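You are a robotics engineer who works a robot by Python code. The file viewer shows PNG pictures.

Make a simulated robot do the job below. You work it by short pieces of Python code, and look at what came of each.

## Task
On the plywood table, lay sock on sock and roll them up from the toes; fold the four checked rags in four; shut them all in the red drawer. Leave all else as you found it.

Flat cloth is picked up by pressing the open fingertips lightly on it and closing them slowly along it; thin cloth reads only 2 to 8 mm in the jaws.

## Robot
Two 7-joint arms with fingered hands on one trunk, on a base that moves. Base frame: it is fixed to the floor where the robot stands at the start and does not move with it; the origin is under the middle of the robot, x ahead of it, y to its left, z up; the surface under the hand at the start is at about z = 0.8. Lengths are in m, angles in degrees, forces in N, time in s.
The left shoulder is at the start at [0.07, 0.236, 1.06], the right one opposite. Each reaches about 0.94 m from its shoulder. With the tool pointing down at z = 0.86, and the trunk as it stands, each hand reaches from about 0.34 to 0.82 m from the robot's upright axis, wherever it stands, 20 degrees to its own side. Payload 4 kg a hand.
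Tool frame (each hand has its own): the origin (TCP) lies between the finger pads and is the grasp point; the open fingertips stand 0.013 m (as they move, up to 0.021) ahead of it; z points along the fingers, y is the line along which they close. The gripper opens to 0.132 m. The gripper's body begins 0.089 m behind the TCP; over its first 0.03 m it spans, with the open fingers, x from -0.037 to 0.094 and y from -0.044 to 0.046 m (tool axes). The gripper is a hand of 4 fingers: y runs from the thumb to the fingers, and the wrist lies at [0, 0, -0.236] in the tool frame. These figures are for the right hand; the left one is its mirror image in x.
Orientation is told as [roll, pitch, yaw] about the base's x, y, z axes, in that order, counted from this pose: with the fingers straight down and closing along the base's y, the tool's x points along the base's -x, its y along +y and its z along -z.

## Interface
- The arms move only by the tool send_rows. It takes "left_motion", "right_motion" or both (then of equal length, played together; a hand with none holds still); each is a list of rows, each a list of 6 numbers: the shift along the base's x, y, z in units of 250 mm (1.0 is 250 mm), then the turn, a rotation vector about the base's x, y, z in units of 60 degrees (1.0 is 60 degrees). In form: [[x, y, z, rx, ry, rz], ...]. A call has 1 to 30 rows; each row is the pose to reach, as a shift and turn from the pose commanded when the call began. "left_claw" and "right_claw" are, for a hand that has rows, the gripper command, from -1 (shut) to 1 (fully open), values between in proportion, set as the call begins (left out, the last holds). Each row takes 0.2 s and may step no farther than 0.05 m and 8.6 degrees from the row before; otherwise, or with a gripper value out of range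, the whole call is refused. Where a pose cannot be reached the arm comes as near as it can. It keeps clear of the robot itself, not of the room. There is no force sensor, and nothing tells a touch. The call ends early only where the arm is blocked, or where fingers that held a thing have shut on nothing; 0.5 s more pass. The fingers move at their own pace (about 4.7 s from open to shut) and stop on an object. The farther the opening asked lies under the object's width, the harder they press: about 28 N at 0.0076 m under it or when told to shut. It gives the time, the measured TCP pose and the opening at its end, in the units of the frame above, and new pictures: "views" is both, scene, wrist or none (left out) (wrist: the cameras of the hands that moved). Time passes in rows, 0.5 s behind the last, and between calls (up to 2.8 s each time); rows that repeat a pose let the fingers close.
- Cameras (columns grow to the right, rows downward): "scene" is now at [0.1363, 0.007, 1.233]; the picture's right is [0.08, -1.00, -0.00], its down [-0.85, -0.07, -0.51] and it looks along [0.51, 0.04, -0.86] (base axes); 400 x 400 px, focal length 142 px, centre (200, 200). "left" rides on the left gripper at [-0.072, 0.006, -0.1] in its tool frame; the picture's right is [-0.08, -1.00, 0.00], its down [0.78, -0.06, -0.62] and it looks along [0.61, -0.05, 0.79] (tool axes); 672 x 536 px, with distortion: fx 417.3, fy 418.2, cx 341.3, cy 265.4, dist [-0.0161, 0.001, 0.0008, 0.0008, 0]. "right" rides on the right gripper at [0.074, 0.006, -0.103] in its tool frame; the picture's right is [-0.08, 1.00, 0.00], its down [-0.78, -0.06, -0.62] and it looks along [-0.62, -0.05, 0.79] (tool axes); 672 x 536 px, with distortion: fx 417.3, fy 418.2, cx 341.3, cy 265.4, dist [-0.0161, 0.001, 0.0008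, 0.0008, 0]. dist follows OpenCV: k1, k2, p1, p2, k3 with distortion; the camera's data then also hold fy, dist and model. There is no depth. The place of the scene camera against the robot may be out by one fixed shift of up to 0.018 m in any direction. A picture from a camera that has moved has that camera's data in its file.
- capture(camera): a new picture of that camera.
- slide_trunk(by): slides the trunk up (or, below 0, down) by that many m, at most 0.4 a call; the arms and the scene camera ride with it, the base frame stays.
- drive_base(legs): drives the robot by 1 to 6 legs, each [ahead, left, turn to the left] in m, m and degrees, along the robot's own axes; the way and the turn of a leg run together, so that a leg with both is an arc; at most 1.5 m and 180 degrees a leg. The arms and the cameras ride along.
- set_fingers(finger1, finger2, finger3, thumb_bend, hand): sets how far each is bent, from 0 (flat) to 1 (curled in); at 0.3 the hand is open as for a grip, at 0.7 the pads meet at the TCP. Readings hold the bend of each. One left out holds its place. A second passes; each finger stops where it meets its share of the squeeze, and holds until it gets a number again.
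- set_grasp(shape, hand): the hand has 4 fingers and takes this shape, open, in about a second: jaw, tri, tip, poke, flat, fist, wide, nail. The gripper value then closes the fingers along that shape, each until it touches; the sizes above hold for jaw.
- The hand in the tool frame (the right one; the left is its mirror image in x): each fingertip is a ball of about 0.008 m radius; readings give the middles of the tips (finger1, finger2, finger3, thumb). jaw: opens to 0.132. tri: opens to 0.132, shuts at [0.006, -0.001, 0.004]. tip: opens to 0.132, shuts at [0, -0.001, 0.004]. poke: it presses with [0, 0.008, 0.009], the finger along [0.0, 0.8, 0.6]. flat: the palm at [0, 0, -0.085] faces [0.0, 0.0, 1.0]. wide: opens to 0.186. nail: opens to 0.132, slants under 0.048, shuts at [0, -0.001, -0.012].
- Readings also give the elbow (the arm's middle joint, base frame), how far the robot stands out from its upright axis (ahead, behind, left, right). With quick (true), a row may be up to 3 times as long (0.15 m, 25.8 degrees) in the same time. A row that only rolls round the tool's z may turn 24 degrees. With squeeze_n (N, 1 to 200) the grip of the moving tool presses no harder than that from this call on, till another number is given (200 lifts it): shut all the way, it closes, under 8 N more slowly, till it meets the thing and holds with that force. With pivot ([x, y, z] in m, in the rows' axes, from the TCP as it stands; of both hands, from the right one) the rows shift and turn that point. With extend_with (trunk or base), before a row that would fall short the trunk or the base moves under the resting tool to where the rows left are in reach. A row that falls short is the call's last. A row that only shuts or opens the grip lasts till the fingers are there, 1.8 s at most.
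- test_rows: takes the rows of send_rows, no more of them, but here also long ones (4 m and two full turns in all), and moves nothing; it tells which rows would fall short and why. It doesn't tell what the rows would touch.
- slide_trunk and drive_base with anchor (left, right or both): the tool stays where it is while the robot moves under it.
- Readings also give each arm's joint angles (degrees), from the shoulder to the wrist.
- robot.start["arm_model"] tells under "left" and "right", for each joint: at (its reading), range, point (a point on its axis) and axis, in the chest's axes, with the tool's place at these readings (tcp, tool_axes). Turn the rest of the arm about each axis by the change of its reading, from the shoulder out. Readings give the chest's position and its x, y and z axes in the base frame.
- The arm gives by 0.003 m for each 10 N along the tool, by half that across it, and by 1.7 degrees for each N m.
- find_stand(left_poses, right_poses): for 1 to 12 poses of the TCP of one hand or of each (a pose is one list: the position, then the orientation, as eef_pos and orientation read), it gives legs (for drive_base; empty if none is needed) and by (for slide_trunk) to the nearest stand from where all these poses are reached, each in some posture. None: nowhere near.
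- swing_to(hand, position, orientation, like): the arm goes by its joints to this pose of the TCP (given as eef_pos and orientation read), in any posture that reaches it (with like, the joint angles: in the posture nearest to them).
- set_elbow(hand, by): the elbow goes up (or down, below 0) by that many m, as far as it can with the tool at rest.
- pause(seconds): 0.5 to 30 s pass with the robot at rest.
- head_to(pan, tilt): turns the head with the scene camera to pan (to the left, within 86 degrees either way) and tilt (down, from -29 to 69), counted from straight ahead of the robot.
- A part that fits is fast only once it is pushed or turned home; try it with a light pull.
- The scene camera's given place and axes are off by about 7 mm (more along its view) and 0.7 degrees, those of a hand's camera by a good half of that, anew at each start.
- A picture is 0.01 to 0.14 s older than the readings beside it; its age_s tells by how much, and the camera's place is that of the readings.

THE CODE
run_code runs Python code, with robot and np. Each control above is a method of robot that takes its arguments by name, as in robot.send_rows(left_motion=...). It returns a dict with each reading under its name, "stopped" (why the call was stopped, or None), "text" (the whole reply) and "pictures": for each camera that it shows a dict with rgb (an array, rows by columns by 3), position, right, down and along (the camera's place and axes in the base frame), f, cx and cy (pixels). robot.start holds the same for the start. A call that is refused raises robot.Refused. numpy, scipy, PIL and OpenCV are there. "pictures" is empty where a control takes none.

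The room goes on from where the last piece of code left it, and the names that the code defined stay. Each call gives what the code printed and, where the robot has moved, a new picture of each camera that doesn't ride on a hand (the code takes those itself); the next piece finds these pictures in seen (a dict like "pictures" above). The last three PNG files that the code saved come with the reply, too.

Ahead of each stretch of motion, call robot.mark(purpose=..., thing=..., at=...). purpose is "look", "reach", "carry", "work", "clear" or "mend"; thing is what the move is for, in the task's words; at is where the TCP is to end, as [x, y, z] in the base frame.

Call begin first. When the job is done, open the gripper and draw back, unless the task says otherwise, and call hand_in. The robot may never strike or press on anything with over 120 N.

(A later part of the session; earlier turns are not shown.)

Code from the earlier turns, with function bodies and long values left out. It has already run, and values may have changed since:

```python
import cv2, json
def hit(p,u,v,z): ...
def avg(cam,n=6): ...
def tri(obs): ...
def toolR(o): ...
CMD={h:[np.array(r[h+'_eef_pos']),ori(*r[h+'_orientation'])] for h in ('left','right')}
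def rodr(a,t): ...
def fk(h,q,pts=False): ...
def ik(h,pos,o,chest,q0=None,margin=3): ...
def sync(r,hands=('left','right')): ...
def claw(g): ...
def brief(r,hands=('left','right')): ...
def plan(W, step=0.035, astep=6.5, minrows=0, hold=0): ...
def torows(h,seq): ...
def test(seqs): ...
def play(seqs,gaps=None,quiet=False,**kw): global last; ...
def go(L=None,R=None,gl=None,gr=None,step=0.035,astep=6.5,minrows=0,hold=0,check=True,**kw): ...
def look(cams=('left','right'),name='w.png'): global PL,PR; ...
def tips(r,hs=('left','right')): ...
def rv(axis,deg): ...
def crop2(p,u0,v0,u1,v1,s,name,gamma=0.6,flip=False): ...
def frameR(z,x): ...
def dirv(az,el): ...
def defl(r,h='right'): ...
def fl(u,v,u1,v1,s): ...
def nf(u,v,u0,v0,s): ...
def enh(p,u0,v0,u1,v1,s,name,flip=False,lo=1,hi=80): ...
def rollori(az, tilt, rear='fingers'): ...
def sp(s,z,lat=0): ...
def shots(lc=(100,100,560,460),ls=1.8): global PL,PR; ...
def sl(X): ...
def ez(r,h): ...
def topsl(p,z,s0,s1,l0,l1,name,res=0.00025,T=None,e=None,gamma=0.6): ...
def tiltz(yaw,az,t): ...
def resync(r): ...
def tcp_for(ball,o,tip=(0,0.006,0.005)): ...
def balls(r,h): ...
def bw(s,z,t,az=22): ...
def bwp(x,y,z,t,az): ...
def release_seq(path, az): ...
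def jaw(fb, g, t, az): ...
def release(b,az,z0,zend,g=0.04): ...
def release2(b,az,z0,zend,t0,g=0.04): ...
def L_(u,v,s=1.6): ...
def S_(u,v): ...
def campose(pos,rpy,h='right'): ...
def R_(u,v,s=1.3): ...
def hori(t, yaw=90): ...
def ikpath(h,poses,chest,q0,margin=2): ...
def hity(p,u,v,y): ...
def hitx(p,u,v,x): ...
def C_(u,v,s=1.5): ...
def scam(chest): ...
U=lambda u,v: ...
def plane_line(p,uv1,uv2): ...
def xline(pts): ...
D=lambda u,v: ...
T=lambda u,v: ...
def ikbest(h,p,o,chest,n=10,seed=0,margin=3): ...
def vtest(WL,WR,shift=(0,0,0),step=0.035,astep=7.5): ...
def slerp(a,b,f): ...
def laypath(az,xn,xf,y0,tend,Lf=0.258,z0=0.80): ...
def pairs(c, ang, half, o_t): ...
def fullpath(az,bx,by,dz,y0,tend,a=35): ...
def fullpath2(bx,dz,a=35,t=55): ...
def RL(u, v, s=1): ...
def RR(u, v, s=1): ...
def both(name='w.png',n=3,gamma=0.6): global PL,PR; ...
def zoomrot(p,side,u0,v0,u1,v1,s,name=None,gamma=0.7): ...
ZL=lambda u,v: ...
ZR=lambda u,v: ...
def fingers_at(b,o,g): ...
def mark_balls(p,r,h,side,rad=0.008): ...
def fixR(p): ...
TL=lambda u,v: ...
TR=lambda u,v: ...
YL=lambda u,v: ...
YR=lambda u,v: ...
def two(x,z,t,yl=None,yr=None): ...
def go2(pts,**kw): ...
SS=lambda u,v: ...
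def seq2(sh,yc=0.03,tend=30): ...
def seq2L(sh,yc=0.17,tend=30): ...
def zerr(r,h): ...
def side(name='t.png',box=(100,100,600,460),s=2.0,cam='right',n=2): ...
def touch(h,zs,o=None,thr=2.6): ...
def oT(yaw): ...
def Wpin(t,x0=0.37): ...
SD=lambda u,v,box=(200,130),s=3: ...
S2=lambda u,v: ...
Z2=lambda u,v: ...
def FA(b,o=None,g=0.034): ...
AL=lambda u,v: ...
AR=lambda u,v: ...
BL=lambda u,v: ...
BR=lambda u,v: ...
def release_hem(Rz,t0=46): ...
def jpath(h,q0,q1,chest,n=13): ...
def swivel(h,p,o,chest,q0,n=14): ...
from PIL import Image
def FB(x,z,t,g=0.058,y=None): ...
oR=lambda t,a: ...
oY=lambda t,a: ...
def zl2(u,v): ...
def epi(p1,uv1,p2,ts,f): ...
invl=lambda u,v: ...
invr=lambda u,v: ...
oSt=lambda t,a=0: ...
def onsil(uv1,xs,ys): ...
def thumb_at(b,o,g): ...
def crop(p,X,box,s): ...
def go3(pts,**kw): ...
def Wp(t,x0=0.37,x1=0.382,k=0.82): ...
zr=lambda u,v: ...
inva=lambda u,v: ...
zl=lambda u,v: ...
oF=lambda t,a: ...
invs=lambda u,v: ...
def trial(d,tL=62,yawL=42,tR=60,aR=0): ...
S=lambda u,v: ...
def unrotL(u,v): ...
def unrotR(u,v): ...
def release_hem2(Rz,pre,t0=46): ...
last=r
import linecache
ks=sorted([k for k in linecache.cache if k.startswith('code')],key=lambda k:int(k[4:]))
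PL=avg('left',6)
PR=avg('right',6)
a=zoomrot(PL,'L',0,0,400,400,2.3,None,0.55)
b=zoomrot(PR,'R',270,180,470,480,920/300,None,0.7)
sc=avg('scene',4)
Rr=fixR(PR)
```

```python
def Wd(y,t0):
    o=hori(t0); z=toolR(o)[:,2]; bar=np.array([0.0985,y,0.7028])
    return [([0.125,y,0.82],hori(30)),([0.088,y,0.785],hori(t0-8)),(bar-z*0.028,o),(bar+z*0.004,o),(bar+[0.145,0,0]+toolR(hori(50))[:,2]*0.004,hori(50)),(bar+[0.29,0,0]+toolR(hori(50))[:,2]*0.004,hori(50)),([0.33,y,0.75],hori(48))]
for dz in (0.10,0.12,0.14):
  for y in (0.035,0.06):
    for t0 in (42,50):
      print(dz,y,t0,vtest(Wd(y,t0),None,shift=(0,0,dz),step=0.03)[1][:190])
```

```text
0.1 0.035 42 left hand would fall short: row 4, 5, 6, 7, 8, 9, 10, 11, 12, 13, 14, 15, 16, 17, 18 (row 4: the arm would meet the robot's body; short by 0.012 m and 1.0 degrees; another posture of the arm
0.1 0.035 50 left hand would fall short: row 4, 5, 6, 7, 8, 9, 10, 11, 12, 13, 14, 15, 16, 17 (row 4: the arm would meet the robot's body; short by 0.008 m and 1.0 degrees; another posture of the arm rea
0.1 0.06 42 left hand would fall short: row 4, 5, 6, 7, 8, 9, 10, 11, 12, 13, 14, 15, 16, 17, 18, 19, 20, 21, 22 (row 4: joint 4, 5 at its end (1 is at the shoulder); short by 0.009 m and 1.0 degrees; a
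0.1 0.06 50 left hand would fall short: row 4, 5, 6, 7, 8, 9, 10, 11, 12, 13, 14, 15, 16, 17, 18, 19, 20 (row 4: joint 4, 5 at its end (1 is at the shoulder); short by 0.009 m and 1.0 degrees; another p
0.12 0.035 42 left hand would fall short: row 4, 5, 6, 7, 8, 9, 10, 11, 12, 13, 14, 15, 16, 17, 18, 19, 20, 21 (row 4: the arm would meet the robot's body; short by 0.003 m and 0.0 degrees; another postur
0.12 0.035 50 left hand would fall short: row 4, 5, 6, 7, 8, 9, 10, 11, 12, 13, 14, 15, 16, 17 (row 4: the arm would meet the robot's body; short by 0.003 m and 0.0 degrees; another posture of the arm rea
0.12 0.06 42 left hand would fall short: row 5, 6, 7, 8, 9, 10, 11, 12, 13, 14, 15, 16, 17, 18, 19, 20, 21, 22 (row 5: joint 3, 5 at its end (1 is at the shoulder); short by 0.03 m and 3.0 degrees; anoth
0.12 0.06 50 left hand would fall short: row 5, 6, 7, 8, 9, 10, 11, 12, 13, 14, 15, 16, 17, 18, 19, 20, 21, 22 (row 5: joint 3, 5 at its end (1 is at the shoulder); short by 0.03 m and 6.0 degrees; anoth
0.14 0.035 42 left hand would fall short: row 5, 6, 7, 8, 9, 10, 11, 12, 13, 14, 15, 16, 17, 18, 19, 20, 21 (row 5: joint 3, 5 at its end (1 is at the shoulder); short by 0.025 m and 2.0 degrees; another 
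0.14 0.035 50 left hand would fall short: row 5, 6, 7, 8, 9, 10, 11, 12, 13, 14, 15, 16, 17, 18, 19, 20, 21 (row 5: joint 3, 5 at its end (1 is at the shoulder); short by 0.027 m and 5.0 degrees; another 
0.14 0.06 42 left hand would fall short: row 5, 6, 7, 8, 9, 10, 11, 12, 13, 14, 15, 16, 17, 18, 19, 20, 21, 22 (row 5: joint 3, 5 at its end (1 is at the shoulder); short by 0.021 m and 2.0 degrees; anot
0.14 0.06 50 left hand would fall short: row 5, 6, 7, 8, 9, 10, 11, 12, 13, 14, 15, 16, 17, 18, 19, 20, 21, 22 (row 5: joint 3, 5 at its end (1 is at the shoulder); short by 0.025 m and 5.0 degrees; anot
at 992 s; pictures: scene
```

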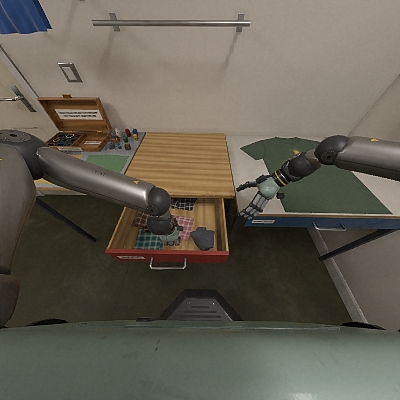

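```python
def Wd2(d,y=0.03,t0=50):
    o=hori(t0); z=toolR(o)[:,2]; bar=np.array([0.0985+d,y,0.7028])
    return [([0.236,0.025,0.78],hori(22)),([0.236,y,0.81],hori(32)),(bar-z*0.045,o),(bar+z*0.004,o),(bar+[0.145,0,0]+z*0.004,o),(bar+[0.29,0,0]+z*0.004,o),([0.33+d,y,0.75],hori(48))]
for d in (0.12,0.15,0.17,0.19):
    print(d,vtest(Wd2(d),None,step=0.03)[1][:190])
print(last['stands out'])
pr=avg('right',3); Image.fromarray(np.rot90(pr['rgb'],-1)).save('t.png')
```

```text
0.12 left hand would fall short: row 5, 6, 7, 8, 9 (row 5: joint 3, 4, 5 at its end (1 is at the shoulder); short by 0.02 m and 3.0 degrees; another posture of the arm reaches the last pose; with
0.15 left hand would fall short: row 5, 6, 7, 8 (row 5: joint 3, 5 at its end (1 is at the shoulder); short by 0.017 m and 3.0 degrees; another posture of the arm reaches the last pose; with exte
0.17 left hand would fall short: row 5, 6, 7 (row 5: joint 3, 5 at its end (1 is at the shoulder); short by 0.01 m and 2.0 degrees; another posture of the arm reaches the last pose; with extend_w
0.19 left hand would fall short: row 5, 6 (row 5: joint 3, 5 at its end (1 is at the shoulder); short by 0.004 m and 1.0 degrees; another posture of the arm reaches the last pose; with extend_wit
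[0.59, 0.29, 0.45, 0.6]
at 992 s; pictures: scene, t.png
```

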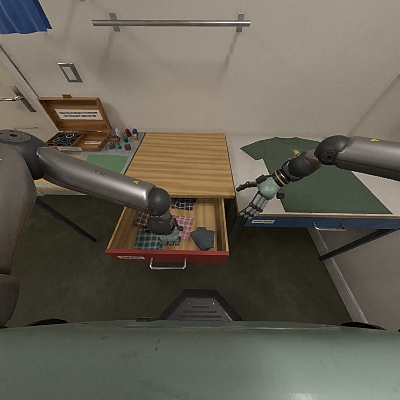

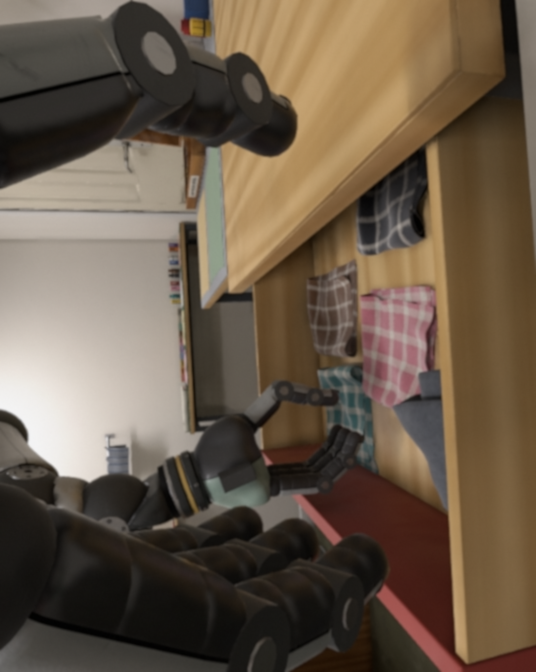

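```python
def Wd3(d,dz,y=0.03,t0=50):
    o=hori(t0); z=toolR(o)[:,2]; bar=np.array([0.0985+d,y,0.7028-dz]); o2=hori(50); z2=toolR(o2)[:,2]
    return [([0.10+d,y,0.80-dz],hori(t0*0.7)),(bar-z*0.04,o),(bar+z*0.004,o),(bar+[0.145,0,0]+z2*0.004,o2),(bar+[0.29,0,0]+z2*0.004,o2),([0.33+d,y,0.75-dz],hori(48))]
for dz in (0.08,0.12):
  for d in (0.08,0.12,0.15):
    for t0 in (42,48):
      print(dz,d,t0,vtest(Wd3(d,dz,t0=t0),None,step=0.03)[1][:150])
```

```text
0.08 0.08 42 left hand would fall short: row 4, 5, 6, 7 (row 4: joint 3, 5 at its end (1 is at the shoulder); short by 0.032 m and 5.0 degrees; another posture of 
0.08 0.08 48 left hand would fall short: row 3, 4, 5, 6, 7, 8, 9, 10, 11 (row 3: joint 3, 5 at its end (1 is at the shoulder); short by 0.01 m and 2.0 degrees; ano
0.08 0.12 42 left hand would fall short: row 4 (row 4: joint 3, 5 at its end (1 is at the shoulder); short by 0.016 m and 3.0 degrees; another posture of the arm r
0.08 0.12 48 left hand would fall short: row 4, 5, 6, 7, 9 (row 4: joint 3, 5 at its end (1 is at the shoulder); short by 0.023 m and 4.0 degrees; another posture 
0.08 0.15 42 every row is in reach
0.08 0.15 48 left hand would fall short: row 5 (row 5: joint 3, 5 at its end (1 is at the shoulder); short by 0.029 m and 5.0 degrees; another posture of the arm r
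0.12 0.08 42 left hand would fall short: row 4, 5, 6, 8, 9, 10, 11, 12 (row 4: joint 3, 5 at its end (1 is at the shoulder); short by 0.007 m and 1.0 degrees; anot
0.12 0.08 48 left hand would fall short: row 4, 5, 6, 7, 8, 9, 10, 11, 12, 13, 14, 15, 16 (row 4: joint 3, 5 at its end (1 is at the shoulder); short by 0.025 m an
0.12 0.12 42 left hand would fall short: row 7 (row 7: joint 3 at its end (1 is at the shoulder); short by 0.015 m and 1.0 degrees; another posture of the arm reac
0.12 0.12 48 left hand would fall short: row 7, 8, 9, 10, 11, 12, 13, 14, 15, 16 (row 7: joint 3 at its end (1 is at the shoulder); short by 0.016 m and 0.0 degree
0.12 0.15 42 every row is in reach
0.12 0.15 48 left hand would fall short: row 6, 7, 8, 9, 10, 11, 12, 13 (row 6: joint 3 at its end (1 is at the shoulder); short by 0.011 m and 0.0 degrees; anothe
at 992 s; pictures: scene
```

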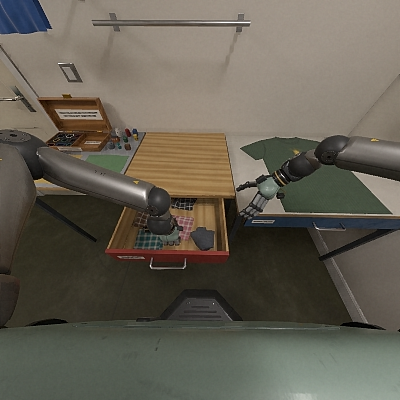

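```python
def Wd4(d,y,t0):
    o=hori(t0); z=toolR(o)[:,2]; bar=np.array([0.0985+d,y,0.7028]); o2=hori(50); z2=toolR(o2)[:,2]
    return [([0.238,(y+0.02)/2,0.78],hori(22)),([0.245,y,0.80],hori(28)),(bar-z*0.035,o),(bar+z*0.004,o),(bar+[0.145,0,0]+z2*0.004,o2),(bar+[0.29,0,0]+z2*0.004,o2),([0.33+d,y,0.75],hori(48))]
for d in (0.14,0.16,0.18):
  for y in (0.025,0.0):
    for t0 in (40,44,48):
      print(d,y,t0,vtest(Wd4(d,y,t0),None,step=0.025)[1][:130])
```

```text
0.14 0.025 40 every row is in reach
0.14 0.025 44 left hand would fall short: row 6, 7 (row 6: joint 3, 5 at its end (1 is at the shoulder); short by 0.014 m and 3.0 degrees; anoth
0.14 0.025 48 left hand would fall short: row 6, 7, 8 (row 6: joint 3, 5 at its end (1 is at the shoulder); short by 0.025 m and 6.0 degrees; an
0.14 0.0 40 every row is in reach
0.14 0.0 44 left hand would fall short: row 6, 7 (row 6: joint 3, 5 at its end (1 is at the shoulder); short by 0.006 m and 1.0 degrees; anoth
0.14 0.0 48 left hand would fall short: row 6, 7, 8 (row 6: joint 3, 5 at its end (1 is at the shoulder); short by 0.018 m and 4.0 degrees; an
0.16 0.025 40 every row is in reach
0.16 0.025 44 every row is in reach
0.16 0.025 48 left hand would fall short: row 6, 7 (row 6: joint 3, 5 at its end (1 is at the shoulder); short by 0.024 m and 5.0 degrees; anoth
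0.16 0.0 40 every row is in reach
0.16 0.0 44 every row is in reach
0.16 0.0 48 left hand would fall short: row 6, 7 (row 6: joint 3, 5 at its end (1 is at the shoulder); short by 0.015 m and 4.0 degrees; anoth
0.18 0.025 40 every row is in reach
0.18 0.025 44 every row is in reach
0.18 0.025 48 left hand would fall short: row 6 (row 6: joint 3, 5 at its end (1 is at the shoulder); short by 0.012 m and 2.0 degrees; another 
0.18 0.0 40 every row is in reach
0.18 0.0 44 every row is in reach
0.18 0.0 48 left hand would fall short: row 6 (row 6: joint 3, 5 at its end (1 is at the shoulder); short by 0.007 m and 2.0 degrees; another
at 992 s; pictures: scene
```

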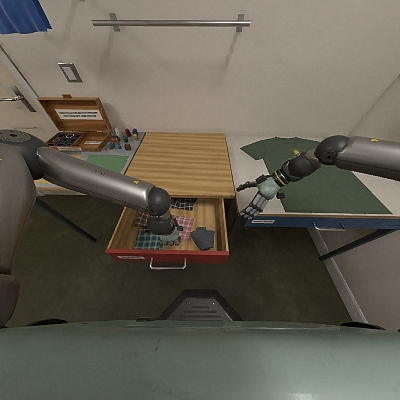

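```python
robot.mark(purpose='reach',thing='red drawer handle',at=[0.075,0.02,0.806])
r=go(L=[([0.238,0.02,0.78],hori(22)),([0.245,0.02,0.806],hori(28))],gl=0.031,step=0.025)
r=robot.drive_base(legs=[[-0.17,0,0]]); last=r; sync(r)
print(r['stopped'], r['robot x, y, heading']); brief(r)
both(n=4)
sc=avg('scene',6)
Image.fromarray(cv2.resize(sc['rgb'][140:240,120:240],None,fx=8,fy=8,interpolation=cv2.INTER_CUBIC)).save('s.png')
Image.fromarray((255*(np.rot90(PL['rgb'],1)/255.)**0.6).astype(np.uint8)).resize((1072,1344),Image.BICUBIC).save('t.png')
```

```text
left [0.2449 0.0204 0.8061] [-28.0, 0.4, 90.0] err [-0.1  0.4  0.1] gap 0.0306 q [105.1, 22.9, -121.6, 137.9, -72.9, -35.2, 23.3]
None [-0.3582, -0.1006, -0.0]
left [0.075  0.0211 0.8064] [-28.0, 0.3, 90.1] err [0. 0. 0.] gap 0.0306 q [105.0, 22.9, -121.5, 137.8, -72.9, -35.1, 23.3]
right [ 0.1482 -0.2704  0.8753] [0.8, -38.3, 91.1] err [0. 0. 0.] gap 0.121 q [105.2, 58.9, -115.2, 108.1, -45.7, 28.8, -34.8]
at 995 s; pictures: scene, w.png, s.png, t.png
```

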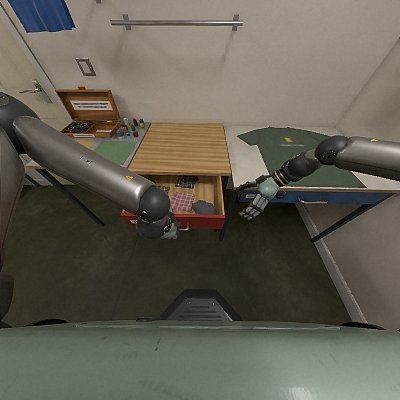

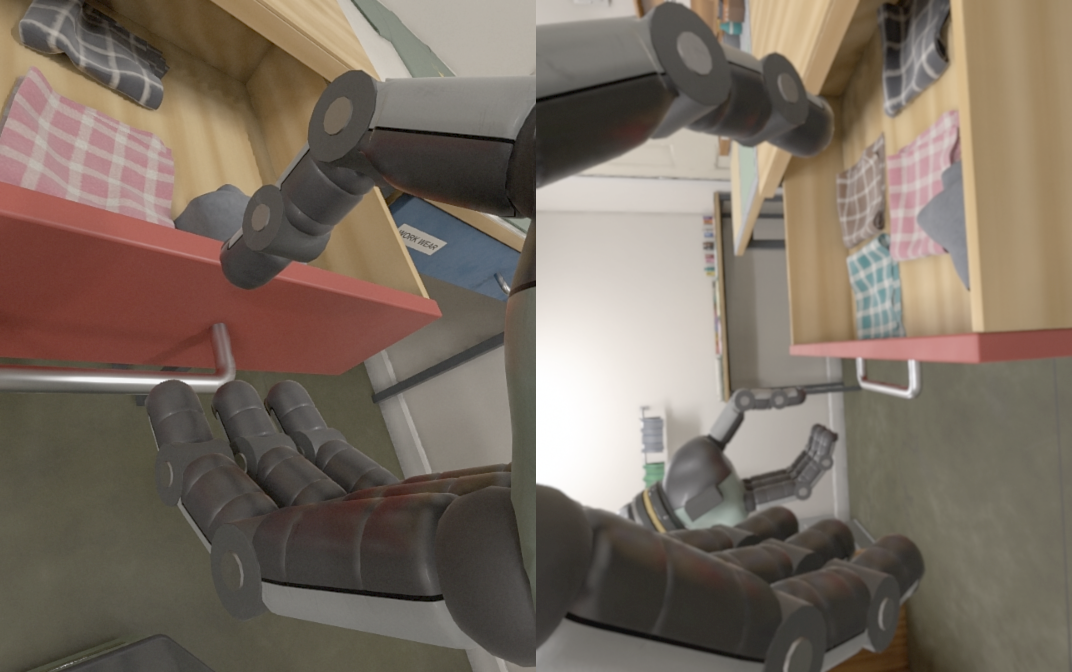

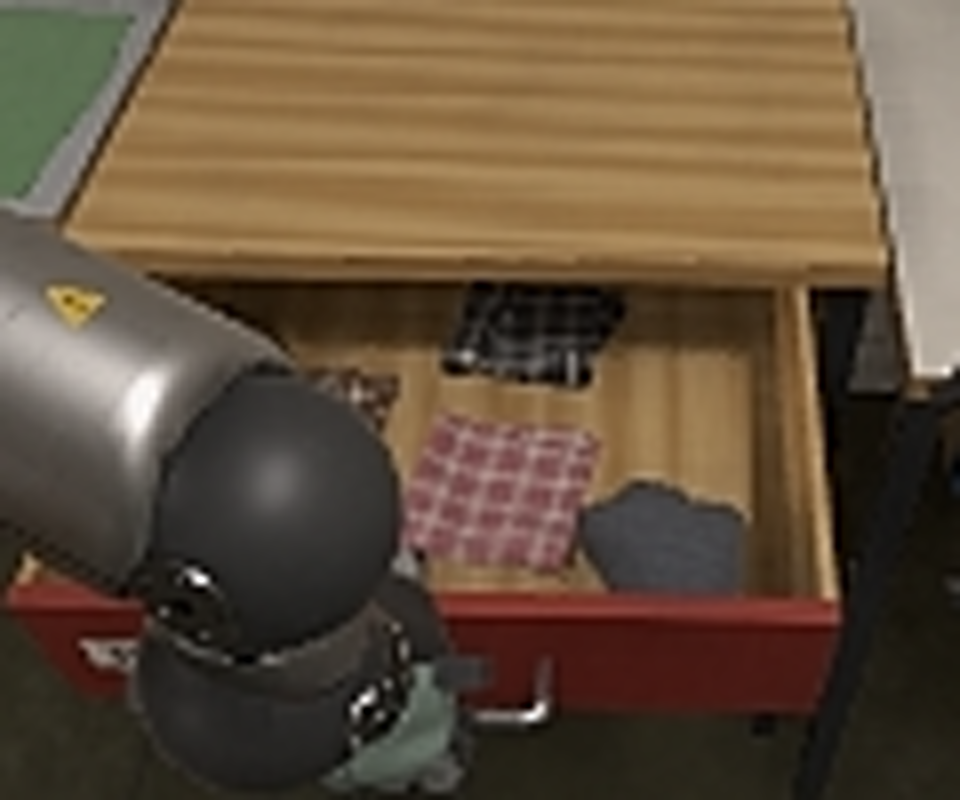

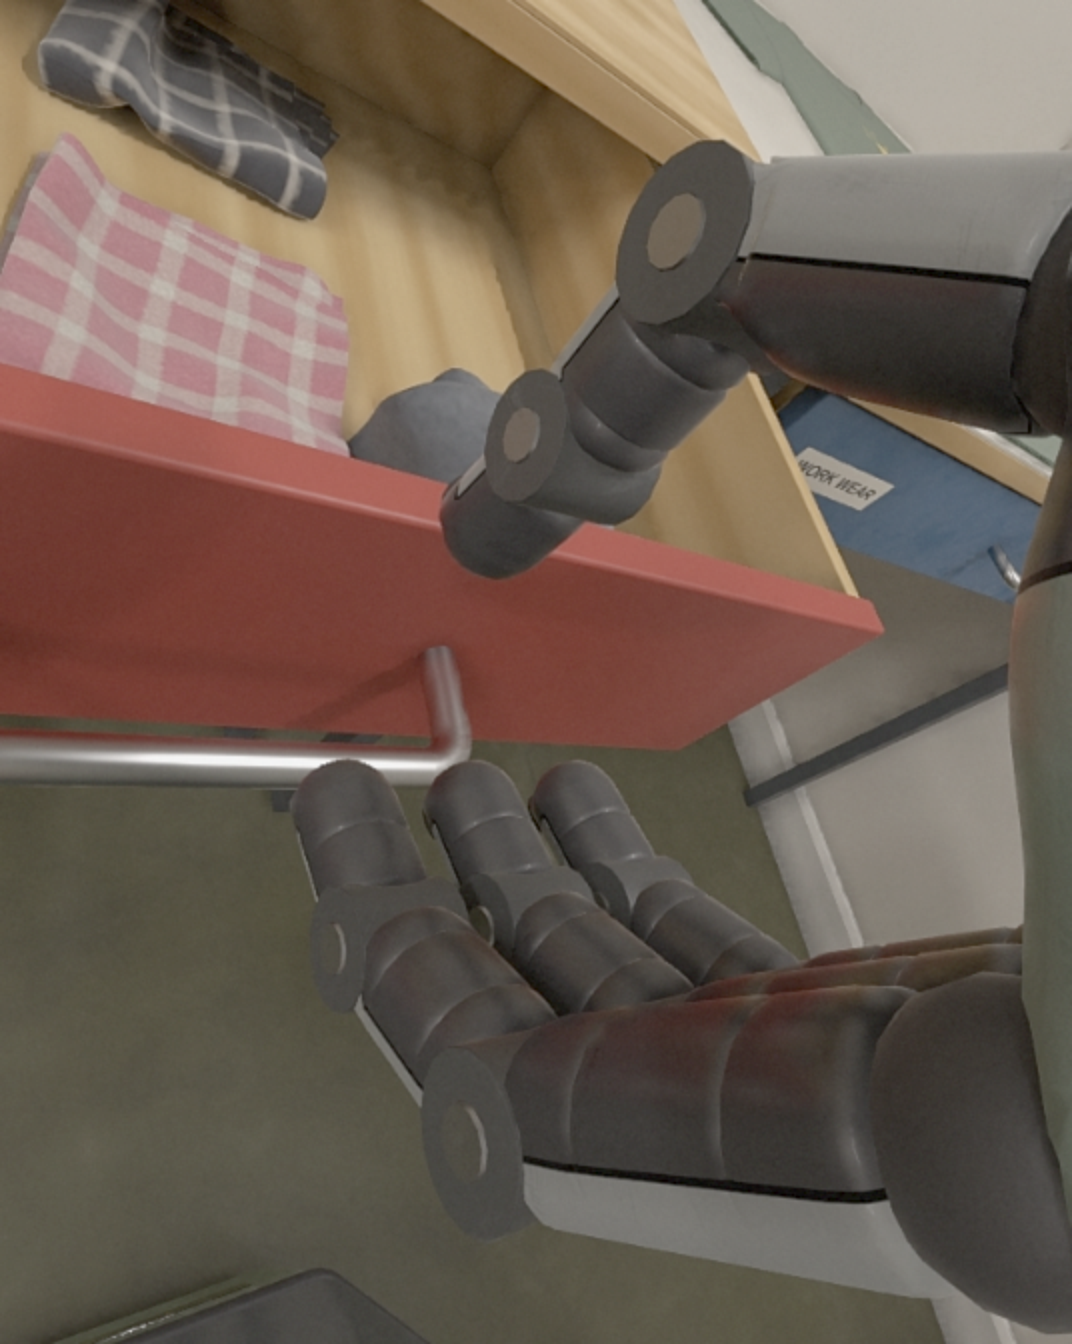

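```python
Rr=fixR(PR)
print(tri([(PL,*unrotL(226,382)),(Rr,*unrotR(379,393))]))
print(hity(PL,*unrotL(226,382),-0.045), [np.round(hit(PL,*unrotL(u,v),0.704),4) for u,v in [(5,379),(100,381),(200,383)]])
print('face post',hity(PL,*unrotL(219,325),-0.045), 'top edge',[np.round(hit(PL,*unrotL(u,v),0.762),4) for u,v in [(2,212),(150,247),(440,315)]])
```

```text
(array([ 0.0959, -0.0321,  0.714 ]), [array([-1.2,  0.3]), array([-0.6,  0.3])])
[ 0.10408378 -0.045       0.69571579] [array([0.1016, 0.0703, 0.704 ]), array([0.1009, 0.0316, 0.704 ]), array([ 0.1  , -0.022,  0.704])]
face post [ 0.14028385 -0.045       0.70108049] top edge [array([0.1397, 0.0798, 0.762 ]), array([0.1379, 0.0259, 0.762 ]), array([ 0.1315, -0.2034,  0.762 ])]
at 995 s; pictures: none, as the robot has not moved
```

```python
oH2=hori(44); zH2=toolR(oH2)[:,2]; bar=np.array([0.099,0.022,0.706])
robot.mark(purpose='reach',thing='red drawer handle',at=(bar+zH2*0.004).round(3).tolist())
W=[([0.070,0.022,0.765],hori(38)),(bar-zH2*0.028,oH2)]
print(vtest(W+[(bar+zH2*0.004,oH2)],None,step=0.022))
r=go(L=W,step=0.022)
both(n=2)
Rr=fixR(PR)
zoomrot(PR,'R',220,300,460,520,4,'t.png',0.7);
```

```text
(6, 'every row is in reach')
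left [0.079  0.0223 0.7251] [-44.2, 0.1, 89.9] err [-0.5  0.3 -1. ] gap 0.0306 q [94.5, -6.7, -146.3, 129.0, -82.5, -60.7, 62.8]
at 997 s; pictures: scene, w.png, t.png
```

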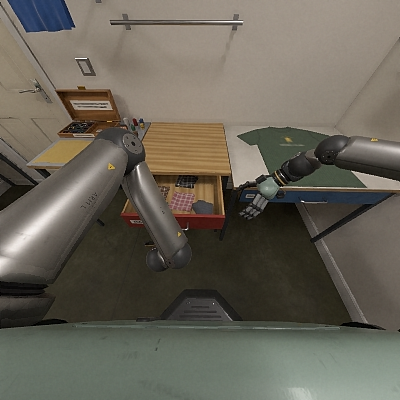

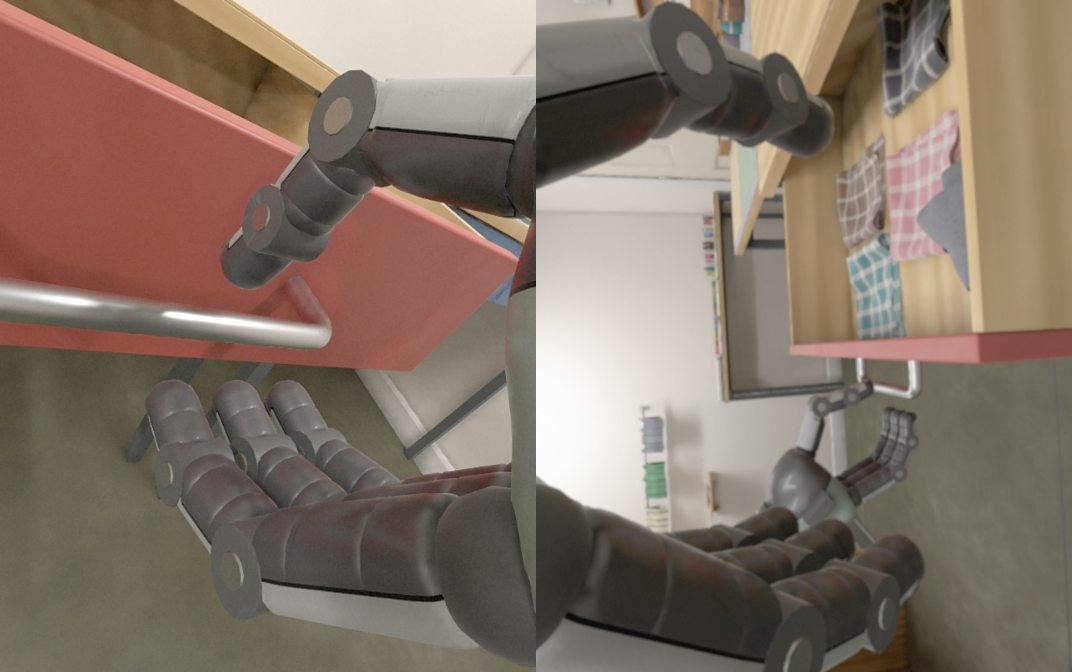

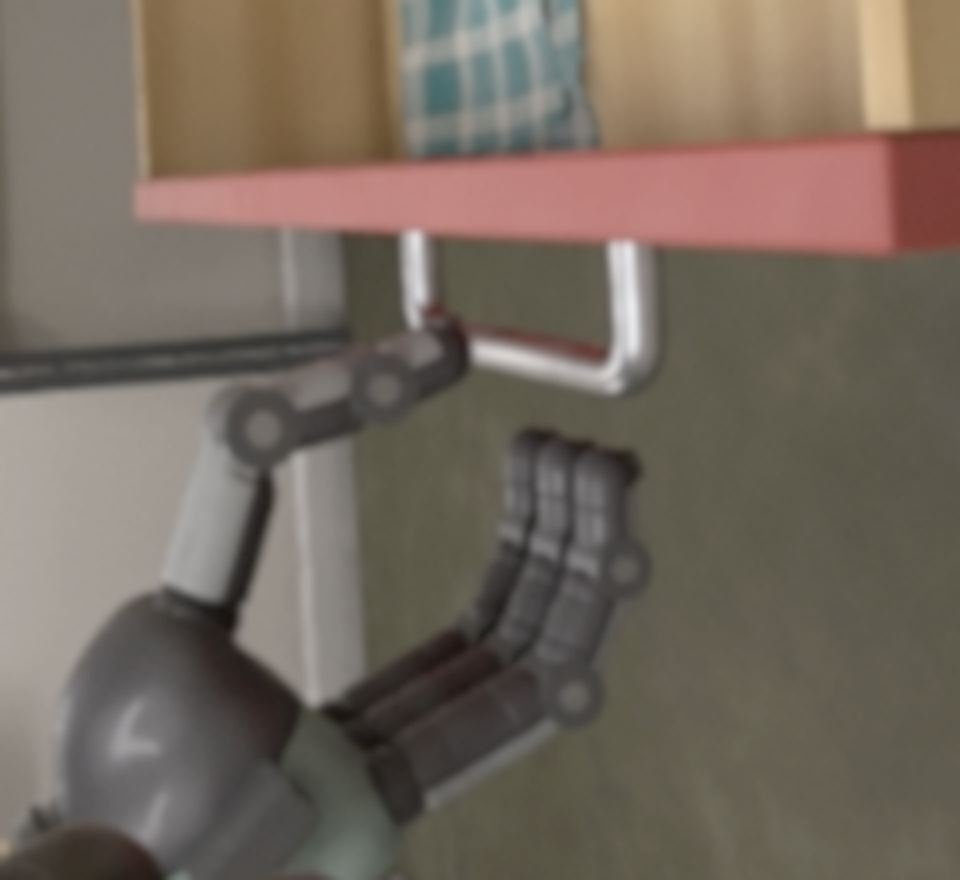

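```python
print([np.round(hitx(PL,*unrotL(u,v),0.099),4) for u,v in [(150,320),(250,330)]])
robot.mark(purpose='reach',thing='red drawer handle',at=(bar+zH2*0.002).round(3).tolist())
r=go(L=[(bar+zH2*0.002,oH2)],step=0.012)
r=go(L=[(bar+zH2*0.002,oH2)],gl=0.0,minrows=4,squeeze_n=15)
print(balls(r,'left'))
zH5=toolR(hori(50))[:,2]
robot.mark(purpose='work',thing='red drawer: push shut',at=(bar+[0.288,0,0]+zH5*0.002).round(3).tolist())
r=go(L=[(bar+[0.04,0,0]+zH2*0.002,oH2),(bar+[0.17,0,0]+zH5*0.002,hori(49)),(bar+[0.255,0,0]+zH5*0.002,hori(50))],step=[0.013,0.022,0.018])
both(n=2)
```

```text
[array([0.099 , 0.042 , 0.7071]), array([0.099 , 0.0024, 0.7069])]
left [0.1001 0.0228 0.705 ] [-44.3, 0.0, 89.9] err [-0.3  0.8  0.4] gap 0.0306 q [93.7, -1.2, -146.7, 123.7, -69.6, -63.0, 45.0]
left [0.1005 0.0224 0.7038] [-44.2, 0.0, 90.0] err [ 0.1  0.4 -0.8] gap 0.0 q [93.5, -1.2, -146.7, 123.5, -69.5, -63.0, 44.9]
[[1.036e-01 4.550e-02 7.001e-01]
 [9.910e-02 2.260e-02 6.967e-01]
 [1.017e-01 6.000e-04 7.012e-01]
 [1.070e-01 2.280e-02 7.073e-01]]
left [0.3536 0.0223 0.7018] [-49.9, 0.2, 90.0] err [-1.9  0.3 -2.9] gap 0.0 q [85.2, 21.9, -128.4, 85.9, -21.8, -45.6, -37.1]
at 1004 s; pictures: scene, w.png
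```

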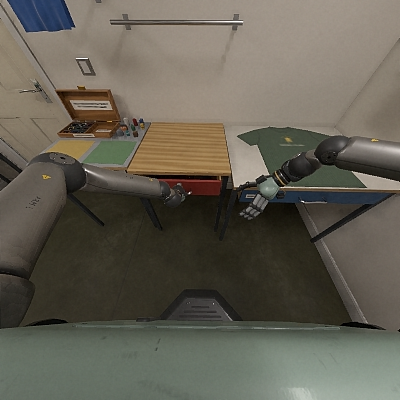

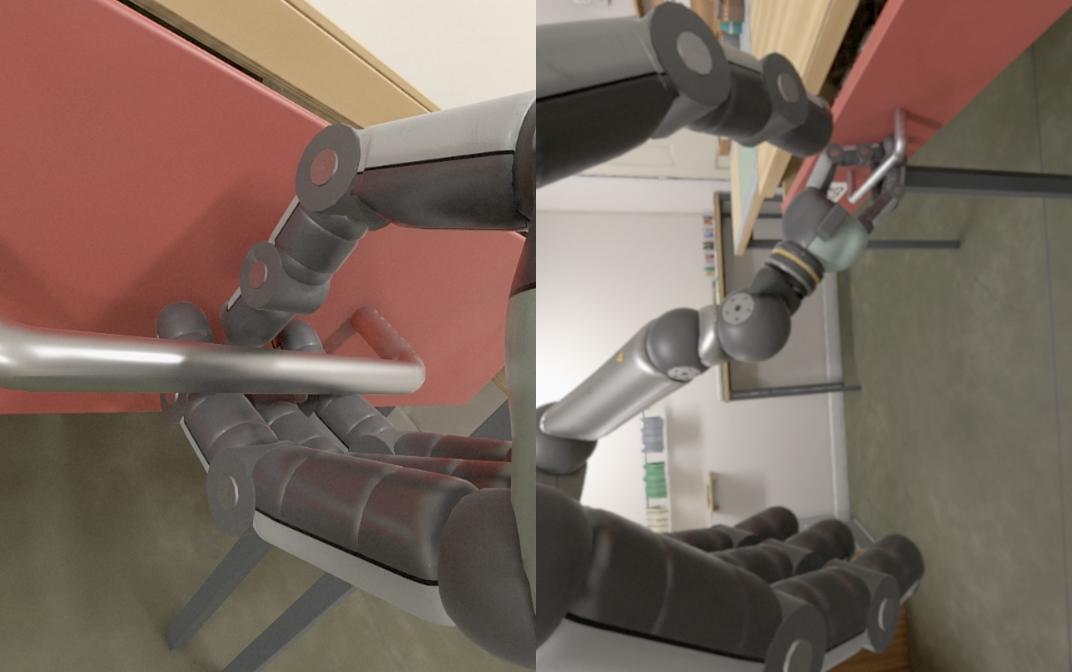

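```python
robot.mark(purpose='work',thing='red drawer: push shut',at=[0.408,0.022,0.699])
r=go(L=[([0.372,0.022,0.699],hori(55)),([0.397,0.022,0.699],hori(58))],step=0.01)
for x in (0.402,0.406,0.410,0.414,0.418):
    r=play({'left':[(np.array([x,0.022,0.699]),hori(58))]},quiet=True)
    e=(np.array(r['left_eef_pos'])-CMD['left'][0])*1000
    print(x,r['left_eef_pos'],e.round(1),r['left_orientation'],r['left_bend'])
    if e[0]<-2.6 or r['stopped']: break
both(n=3)
```

```text
left [0.3956 0.0229 0.6986] [-58.0, -0.2, 90.0] err [-1.4  0.9 -0.4] gap 0.0 q [79.6, 20.2, -128.0, 76.7, -7.8, -48.0, -48.8]
0.402 [0.4001, 0.0228, 0.6985] [-1.9  0.8 -0.5] [-58.1, -0.2, 90.1] [0.73, 0.7, 0.73, 0.72]
0.406 [0.4038, 0.0228, 0.6985] [-2.2  0.8 -0.5] [-58.0, -0.2, 90.1] [0.73, 0.7, 0.72, 0.71]
0.41 [0.4061, 0.0225, 0.6986] [-3.9  0.5 -0.4] [-57.9, -0.2, 90.0] [0.73, 0.69, 0.73, 0.72]
at 1008 s; pictures: scene, w.png
```

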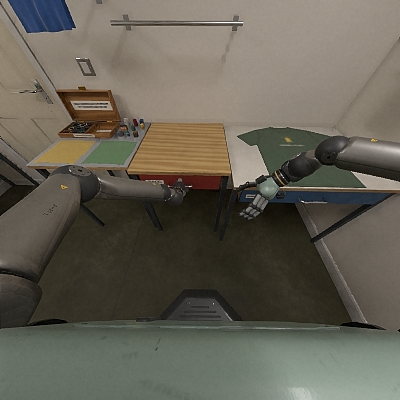

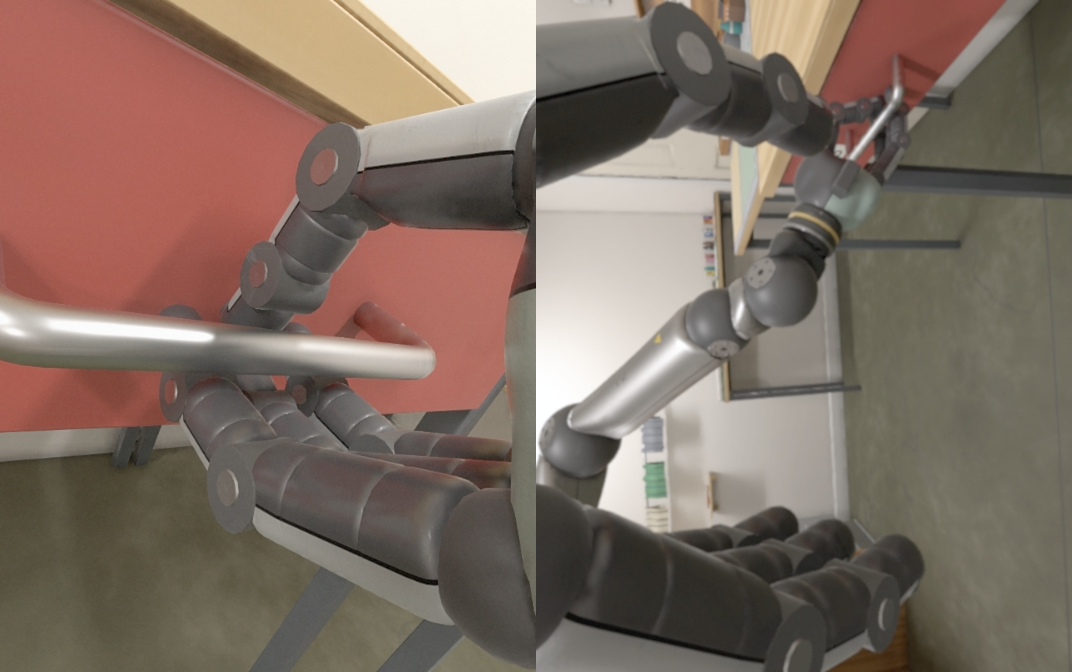

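```python
print('bar',[np.round(hit(PL,*unrotL(u,v),0.707),4) for u,v in [(100,340),(300,355)]], hity(PL,*unrotL(418,362),-0.036))
r=play({'left':[(np.array([0.413,0.022,0.699]),hori(58))]},quiet=True)
print(r['left_eef_pos'],(np.array(r['left_eef_pos'])-CMD['left'][0]).round(4),r['left_bend'])
PL=avg('left',3)
zoomrot(PL,'L',0,0,536,450,2,'t.png',0.6);
```

```text
bar [array([0.3829, 0.0727, 0.707 ]), array([0.3813, 0.0257, 0.707 ])] [ 0.38651127 -0.036       0.70311929]
[0.4066, 0.0224, 0.6989] [-0.0064  0.0004 -0.0001] [0.73, 0.69, 0.73, 0.73]
at 1008 s; pictures: scene, t.png
```

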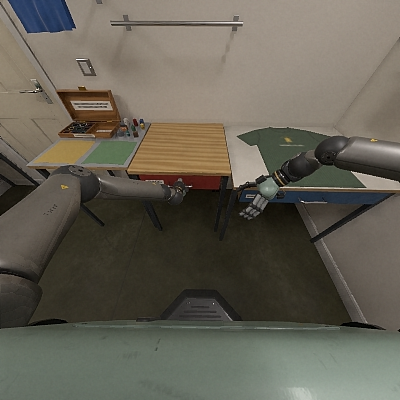

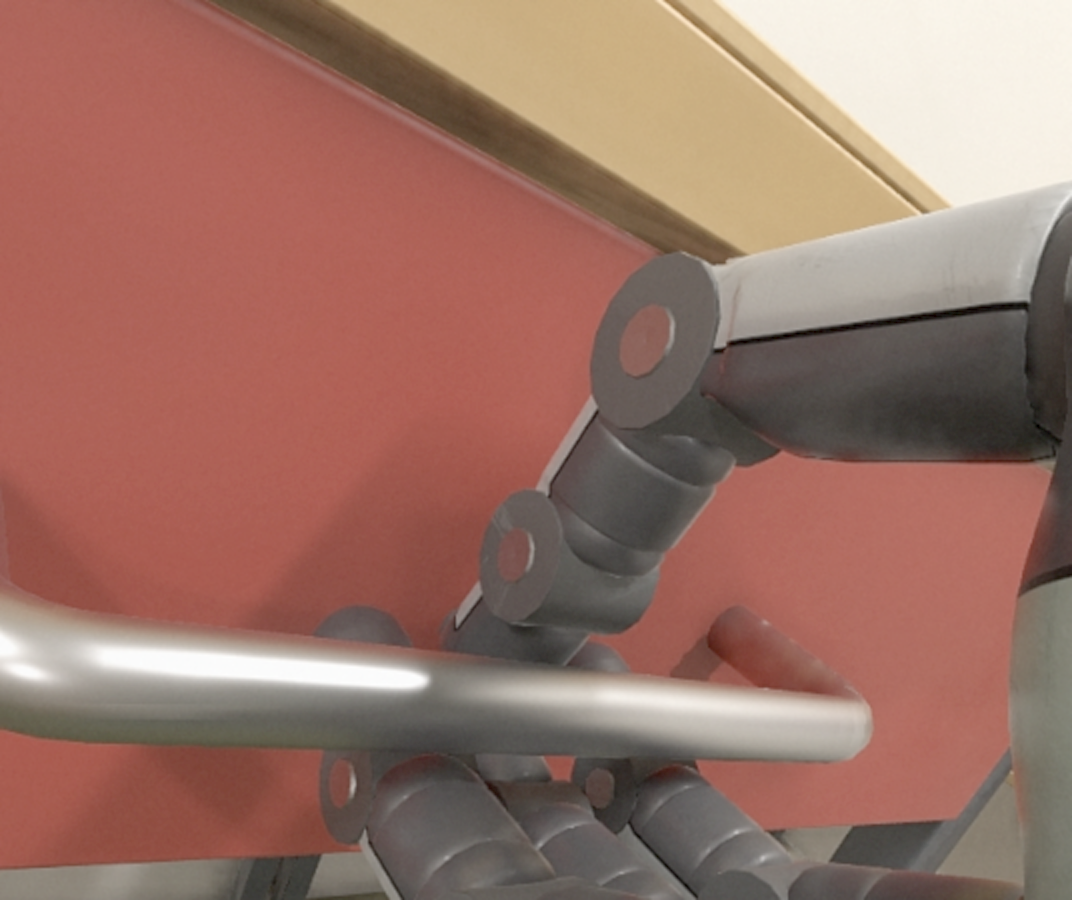

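```python
o=hori(58); z=toolR(o)[:,2]; b=np.array([0.384,0.022,0.7065])
seq={'left':[(b+z*s,o) for s in (0.020,0.018,0.016,0.014,0.012,0.009,0.002,-0.010,-0.026)]}
print(test(seq))
robot.mark(purpose='clear',thing='red drawer handle',at=[0.24,0.08,0.84])
r=play(seq,{'left':0.045},squeeze_n=200)
W=[([0.31,0.04,0.765],hori(50)),([0.24,0.08,0.84],hori(35))]
r=go(L=W,gl=0.132,step=0.022)
```

```text
every row is in reach
left [0.3605 0.0229 0.7203] [-58.1, -0.2, 90.1] err [-1.5  0.9  0. ] gap 0.0451 q [80.1, 26.1, -124.2, 87.9, -7.9, -54.6, -53.1]
left [0.2389 0.0806 0.8398] [-35.1, -0.1, 89.9] err [-1.1  0.6 -0.2] gap 0.1318 q [90.4, 44.3, -99.2, 116.2, -68.7, -36.9, -23.1]
at 1013 s; pictures: scene
```

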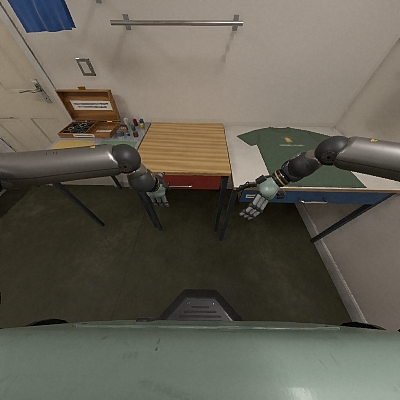

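```python
both(n=3)
sc=avg('scene',8)
Image.fromarray(cv2.resize(sc['rgb'][60:280,10:400],None,fx=3.6,fy=3.6,interpolation=cv2.INTER_CUBIC)).save('s.png')
Image.fromarray(cv2.resize(robot.start['pictures']['scene']['rgb'],None,fx=2.4,fy=2.4,interpolation=cv2.INTER_CUBIC)).save('t.png')
print(last['left_finger_gap'],last['right_finger_gap'])
```

```text
0.1318 0.121
at 1013 s; pictures: w.png, s.png, t.png
```

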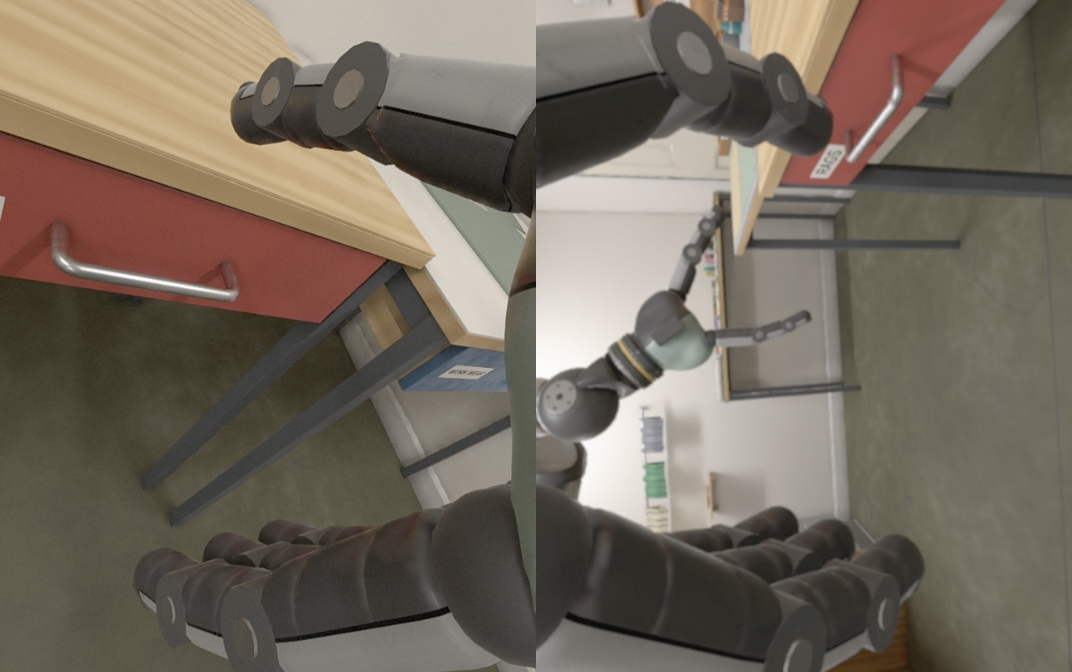

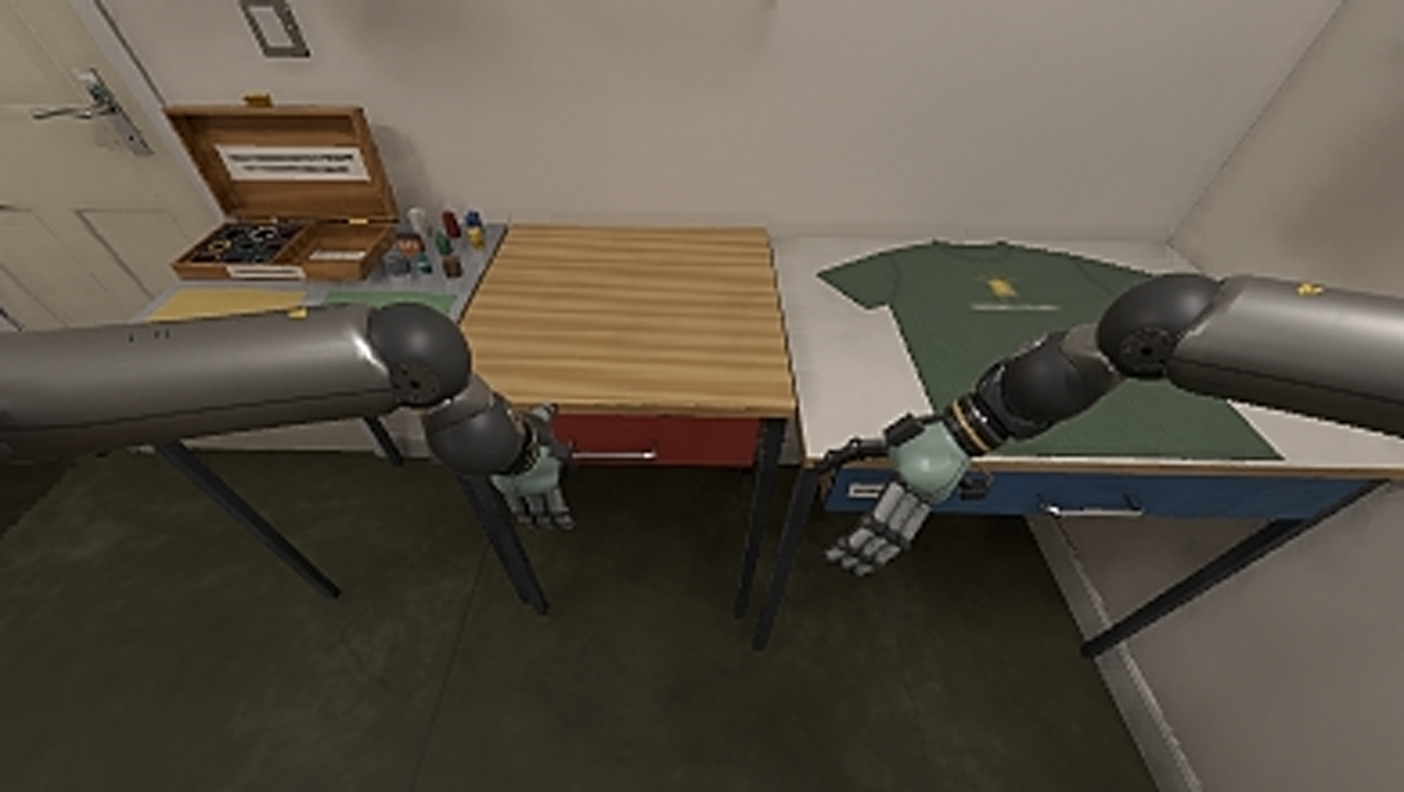

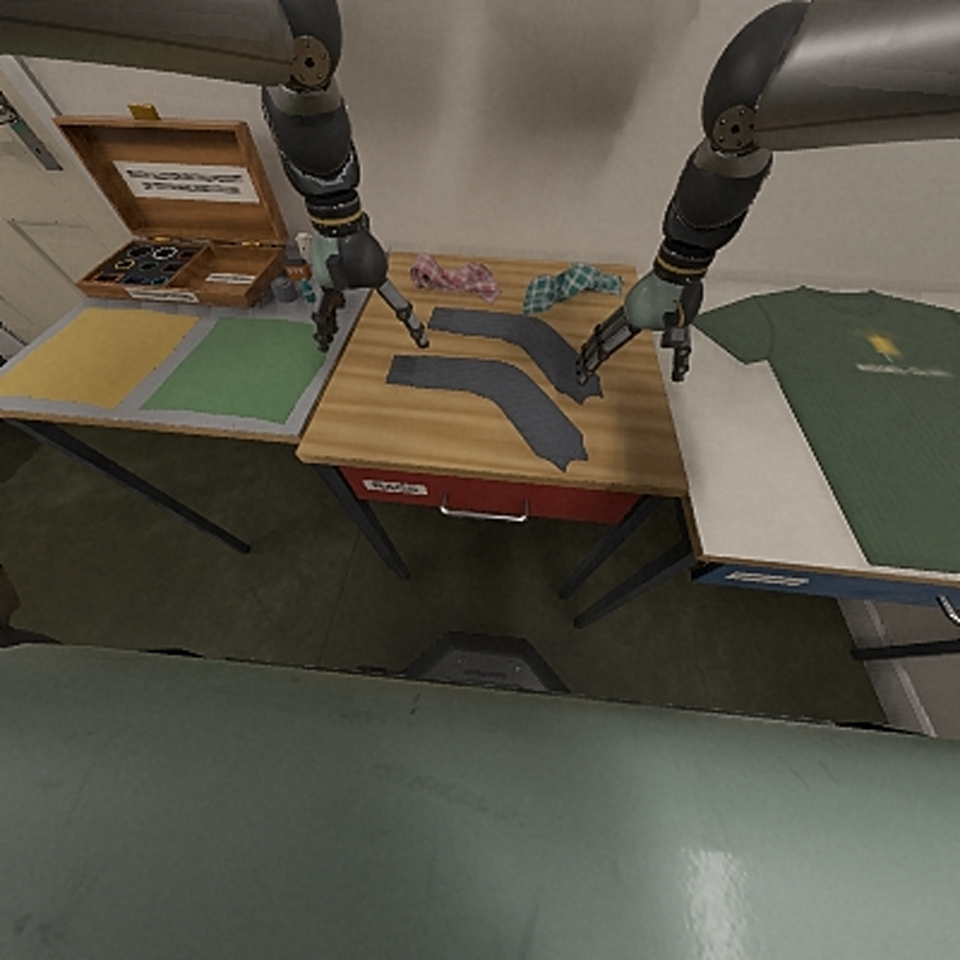

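Request:
hand_in()

```text
Handed in.
```

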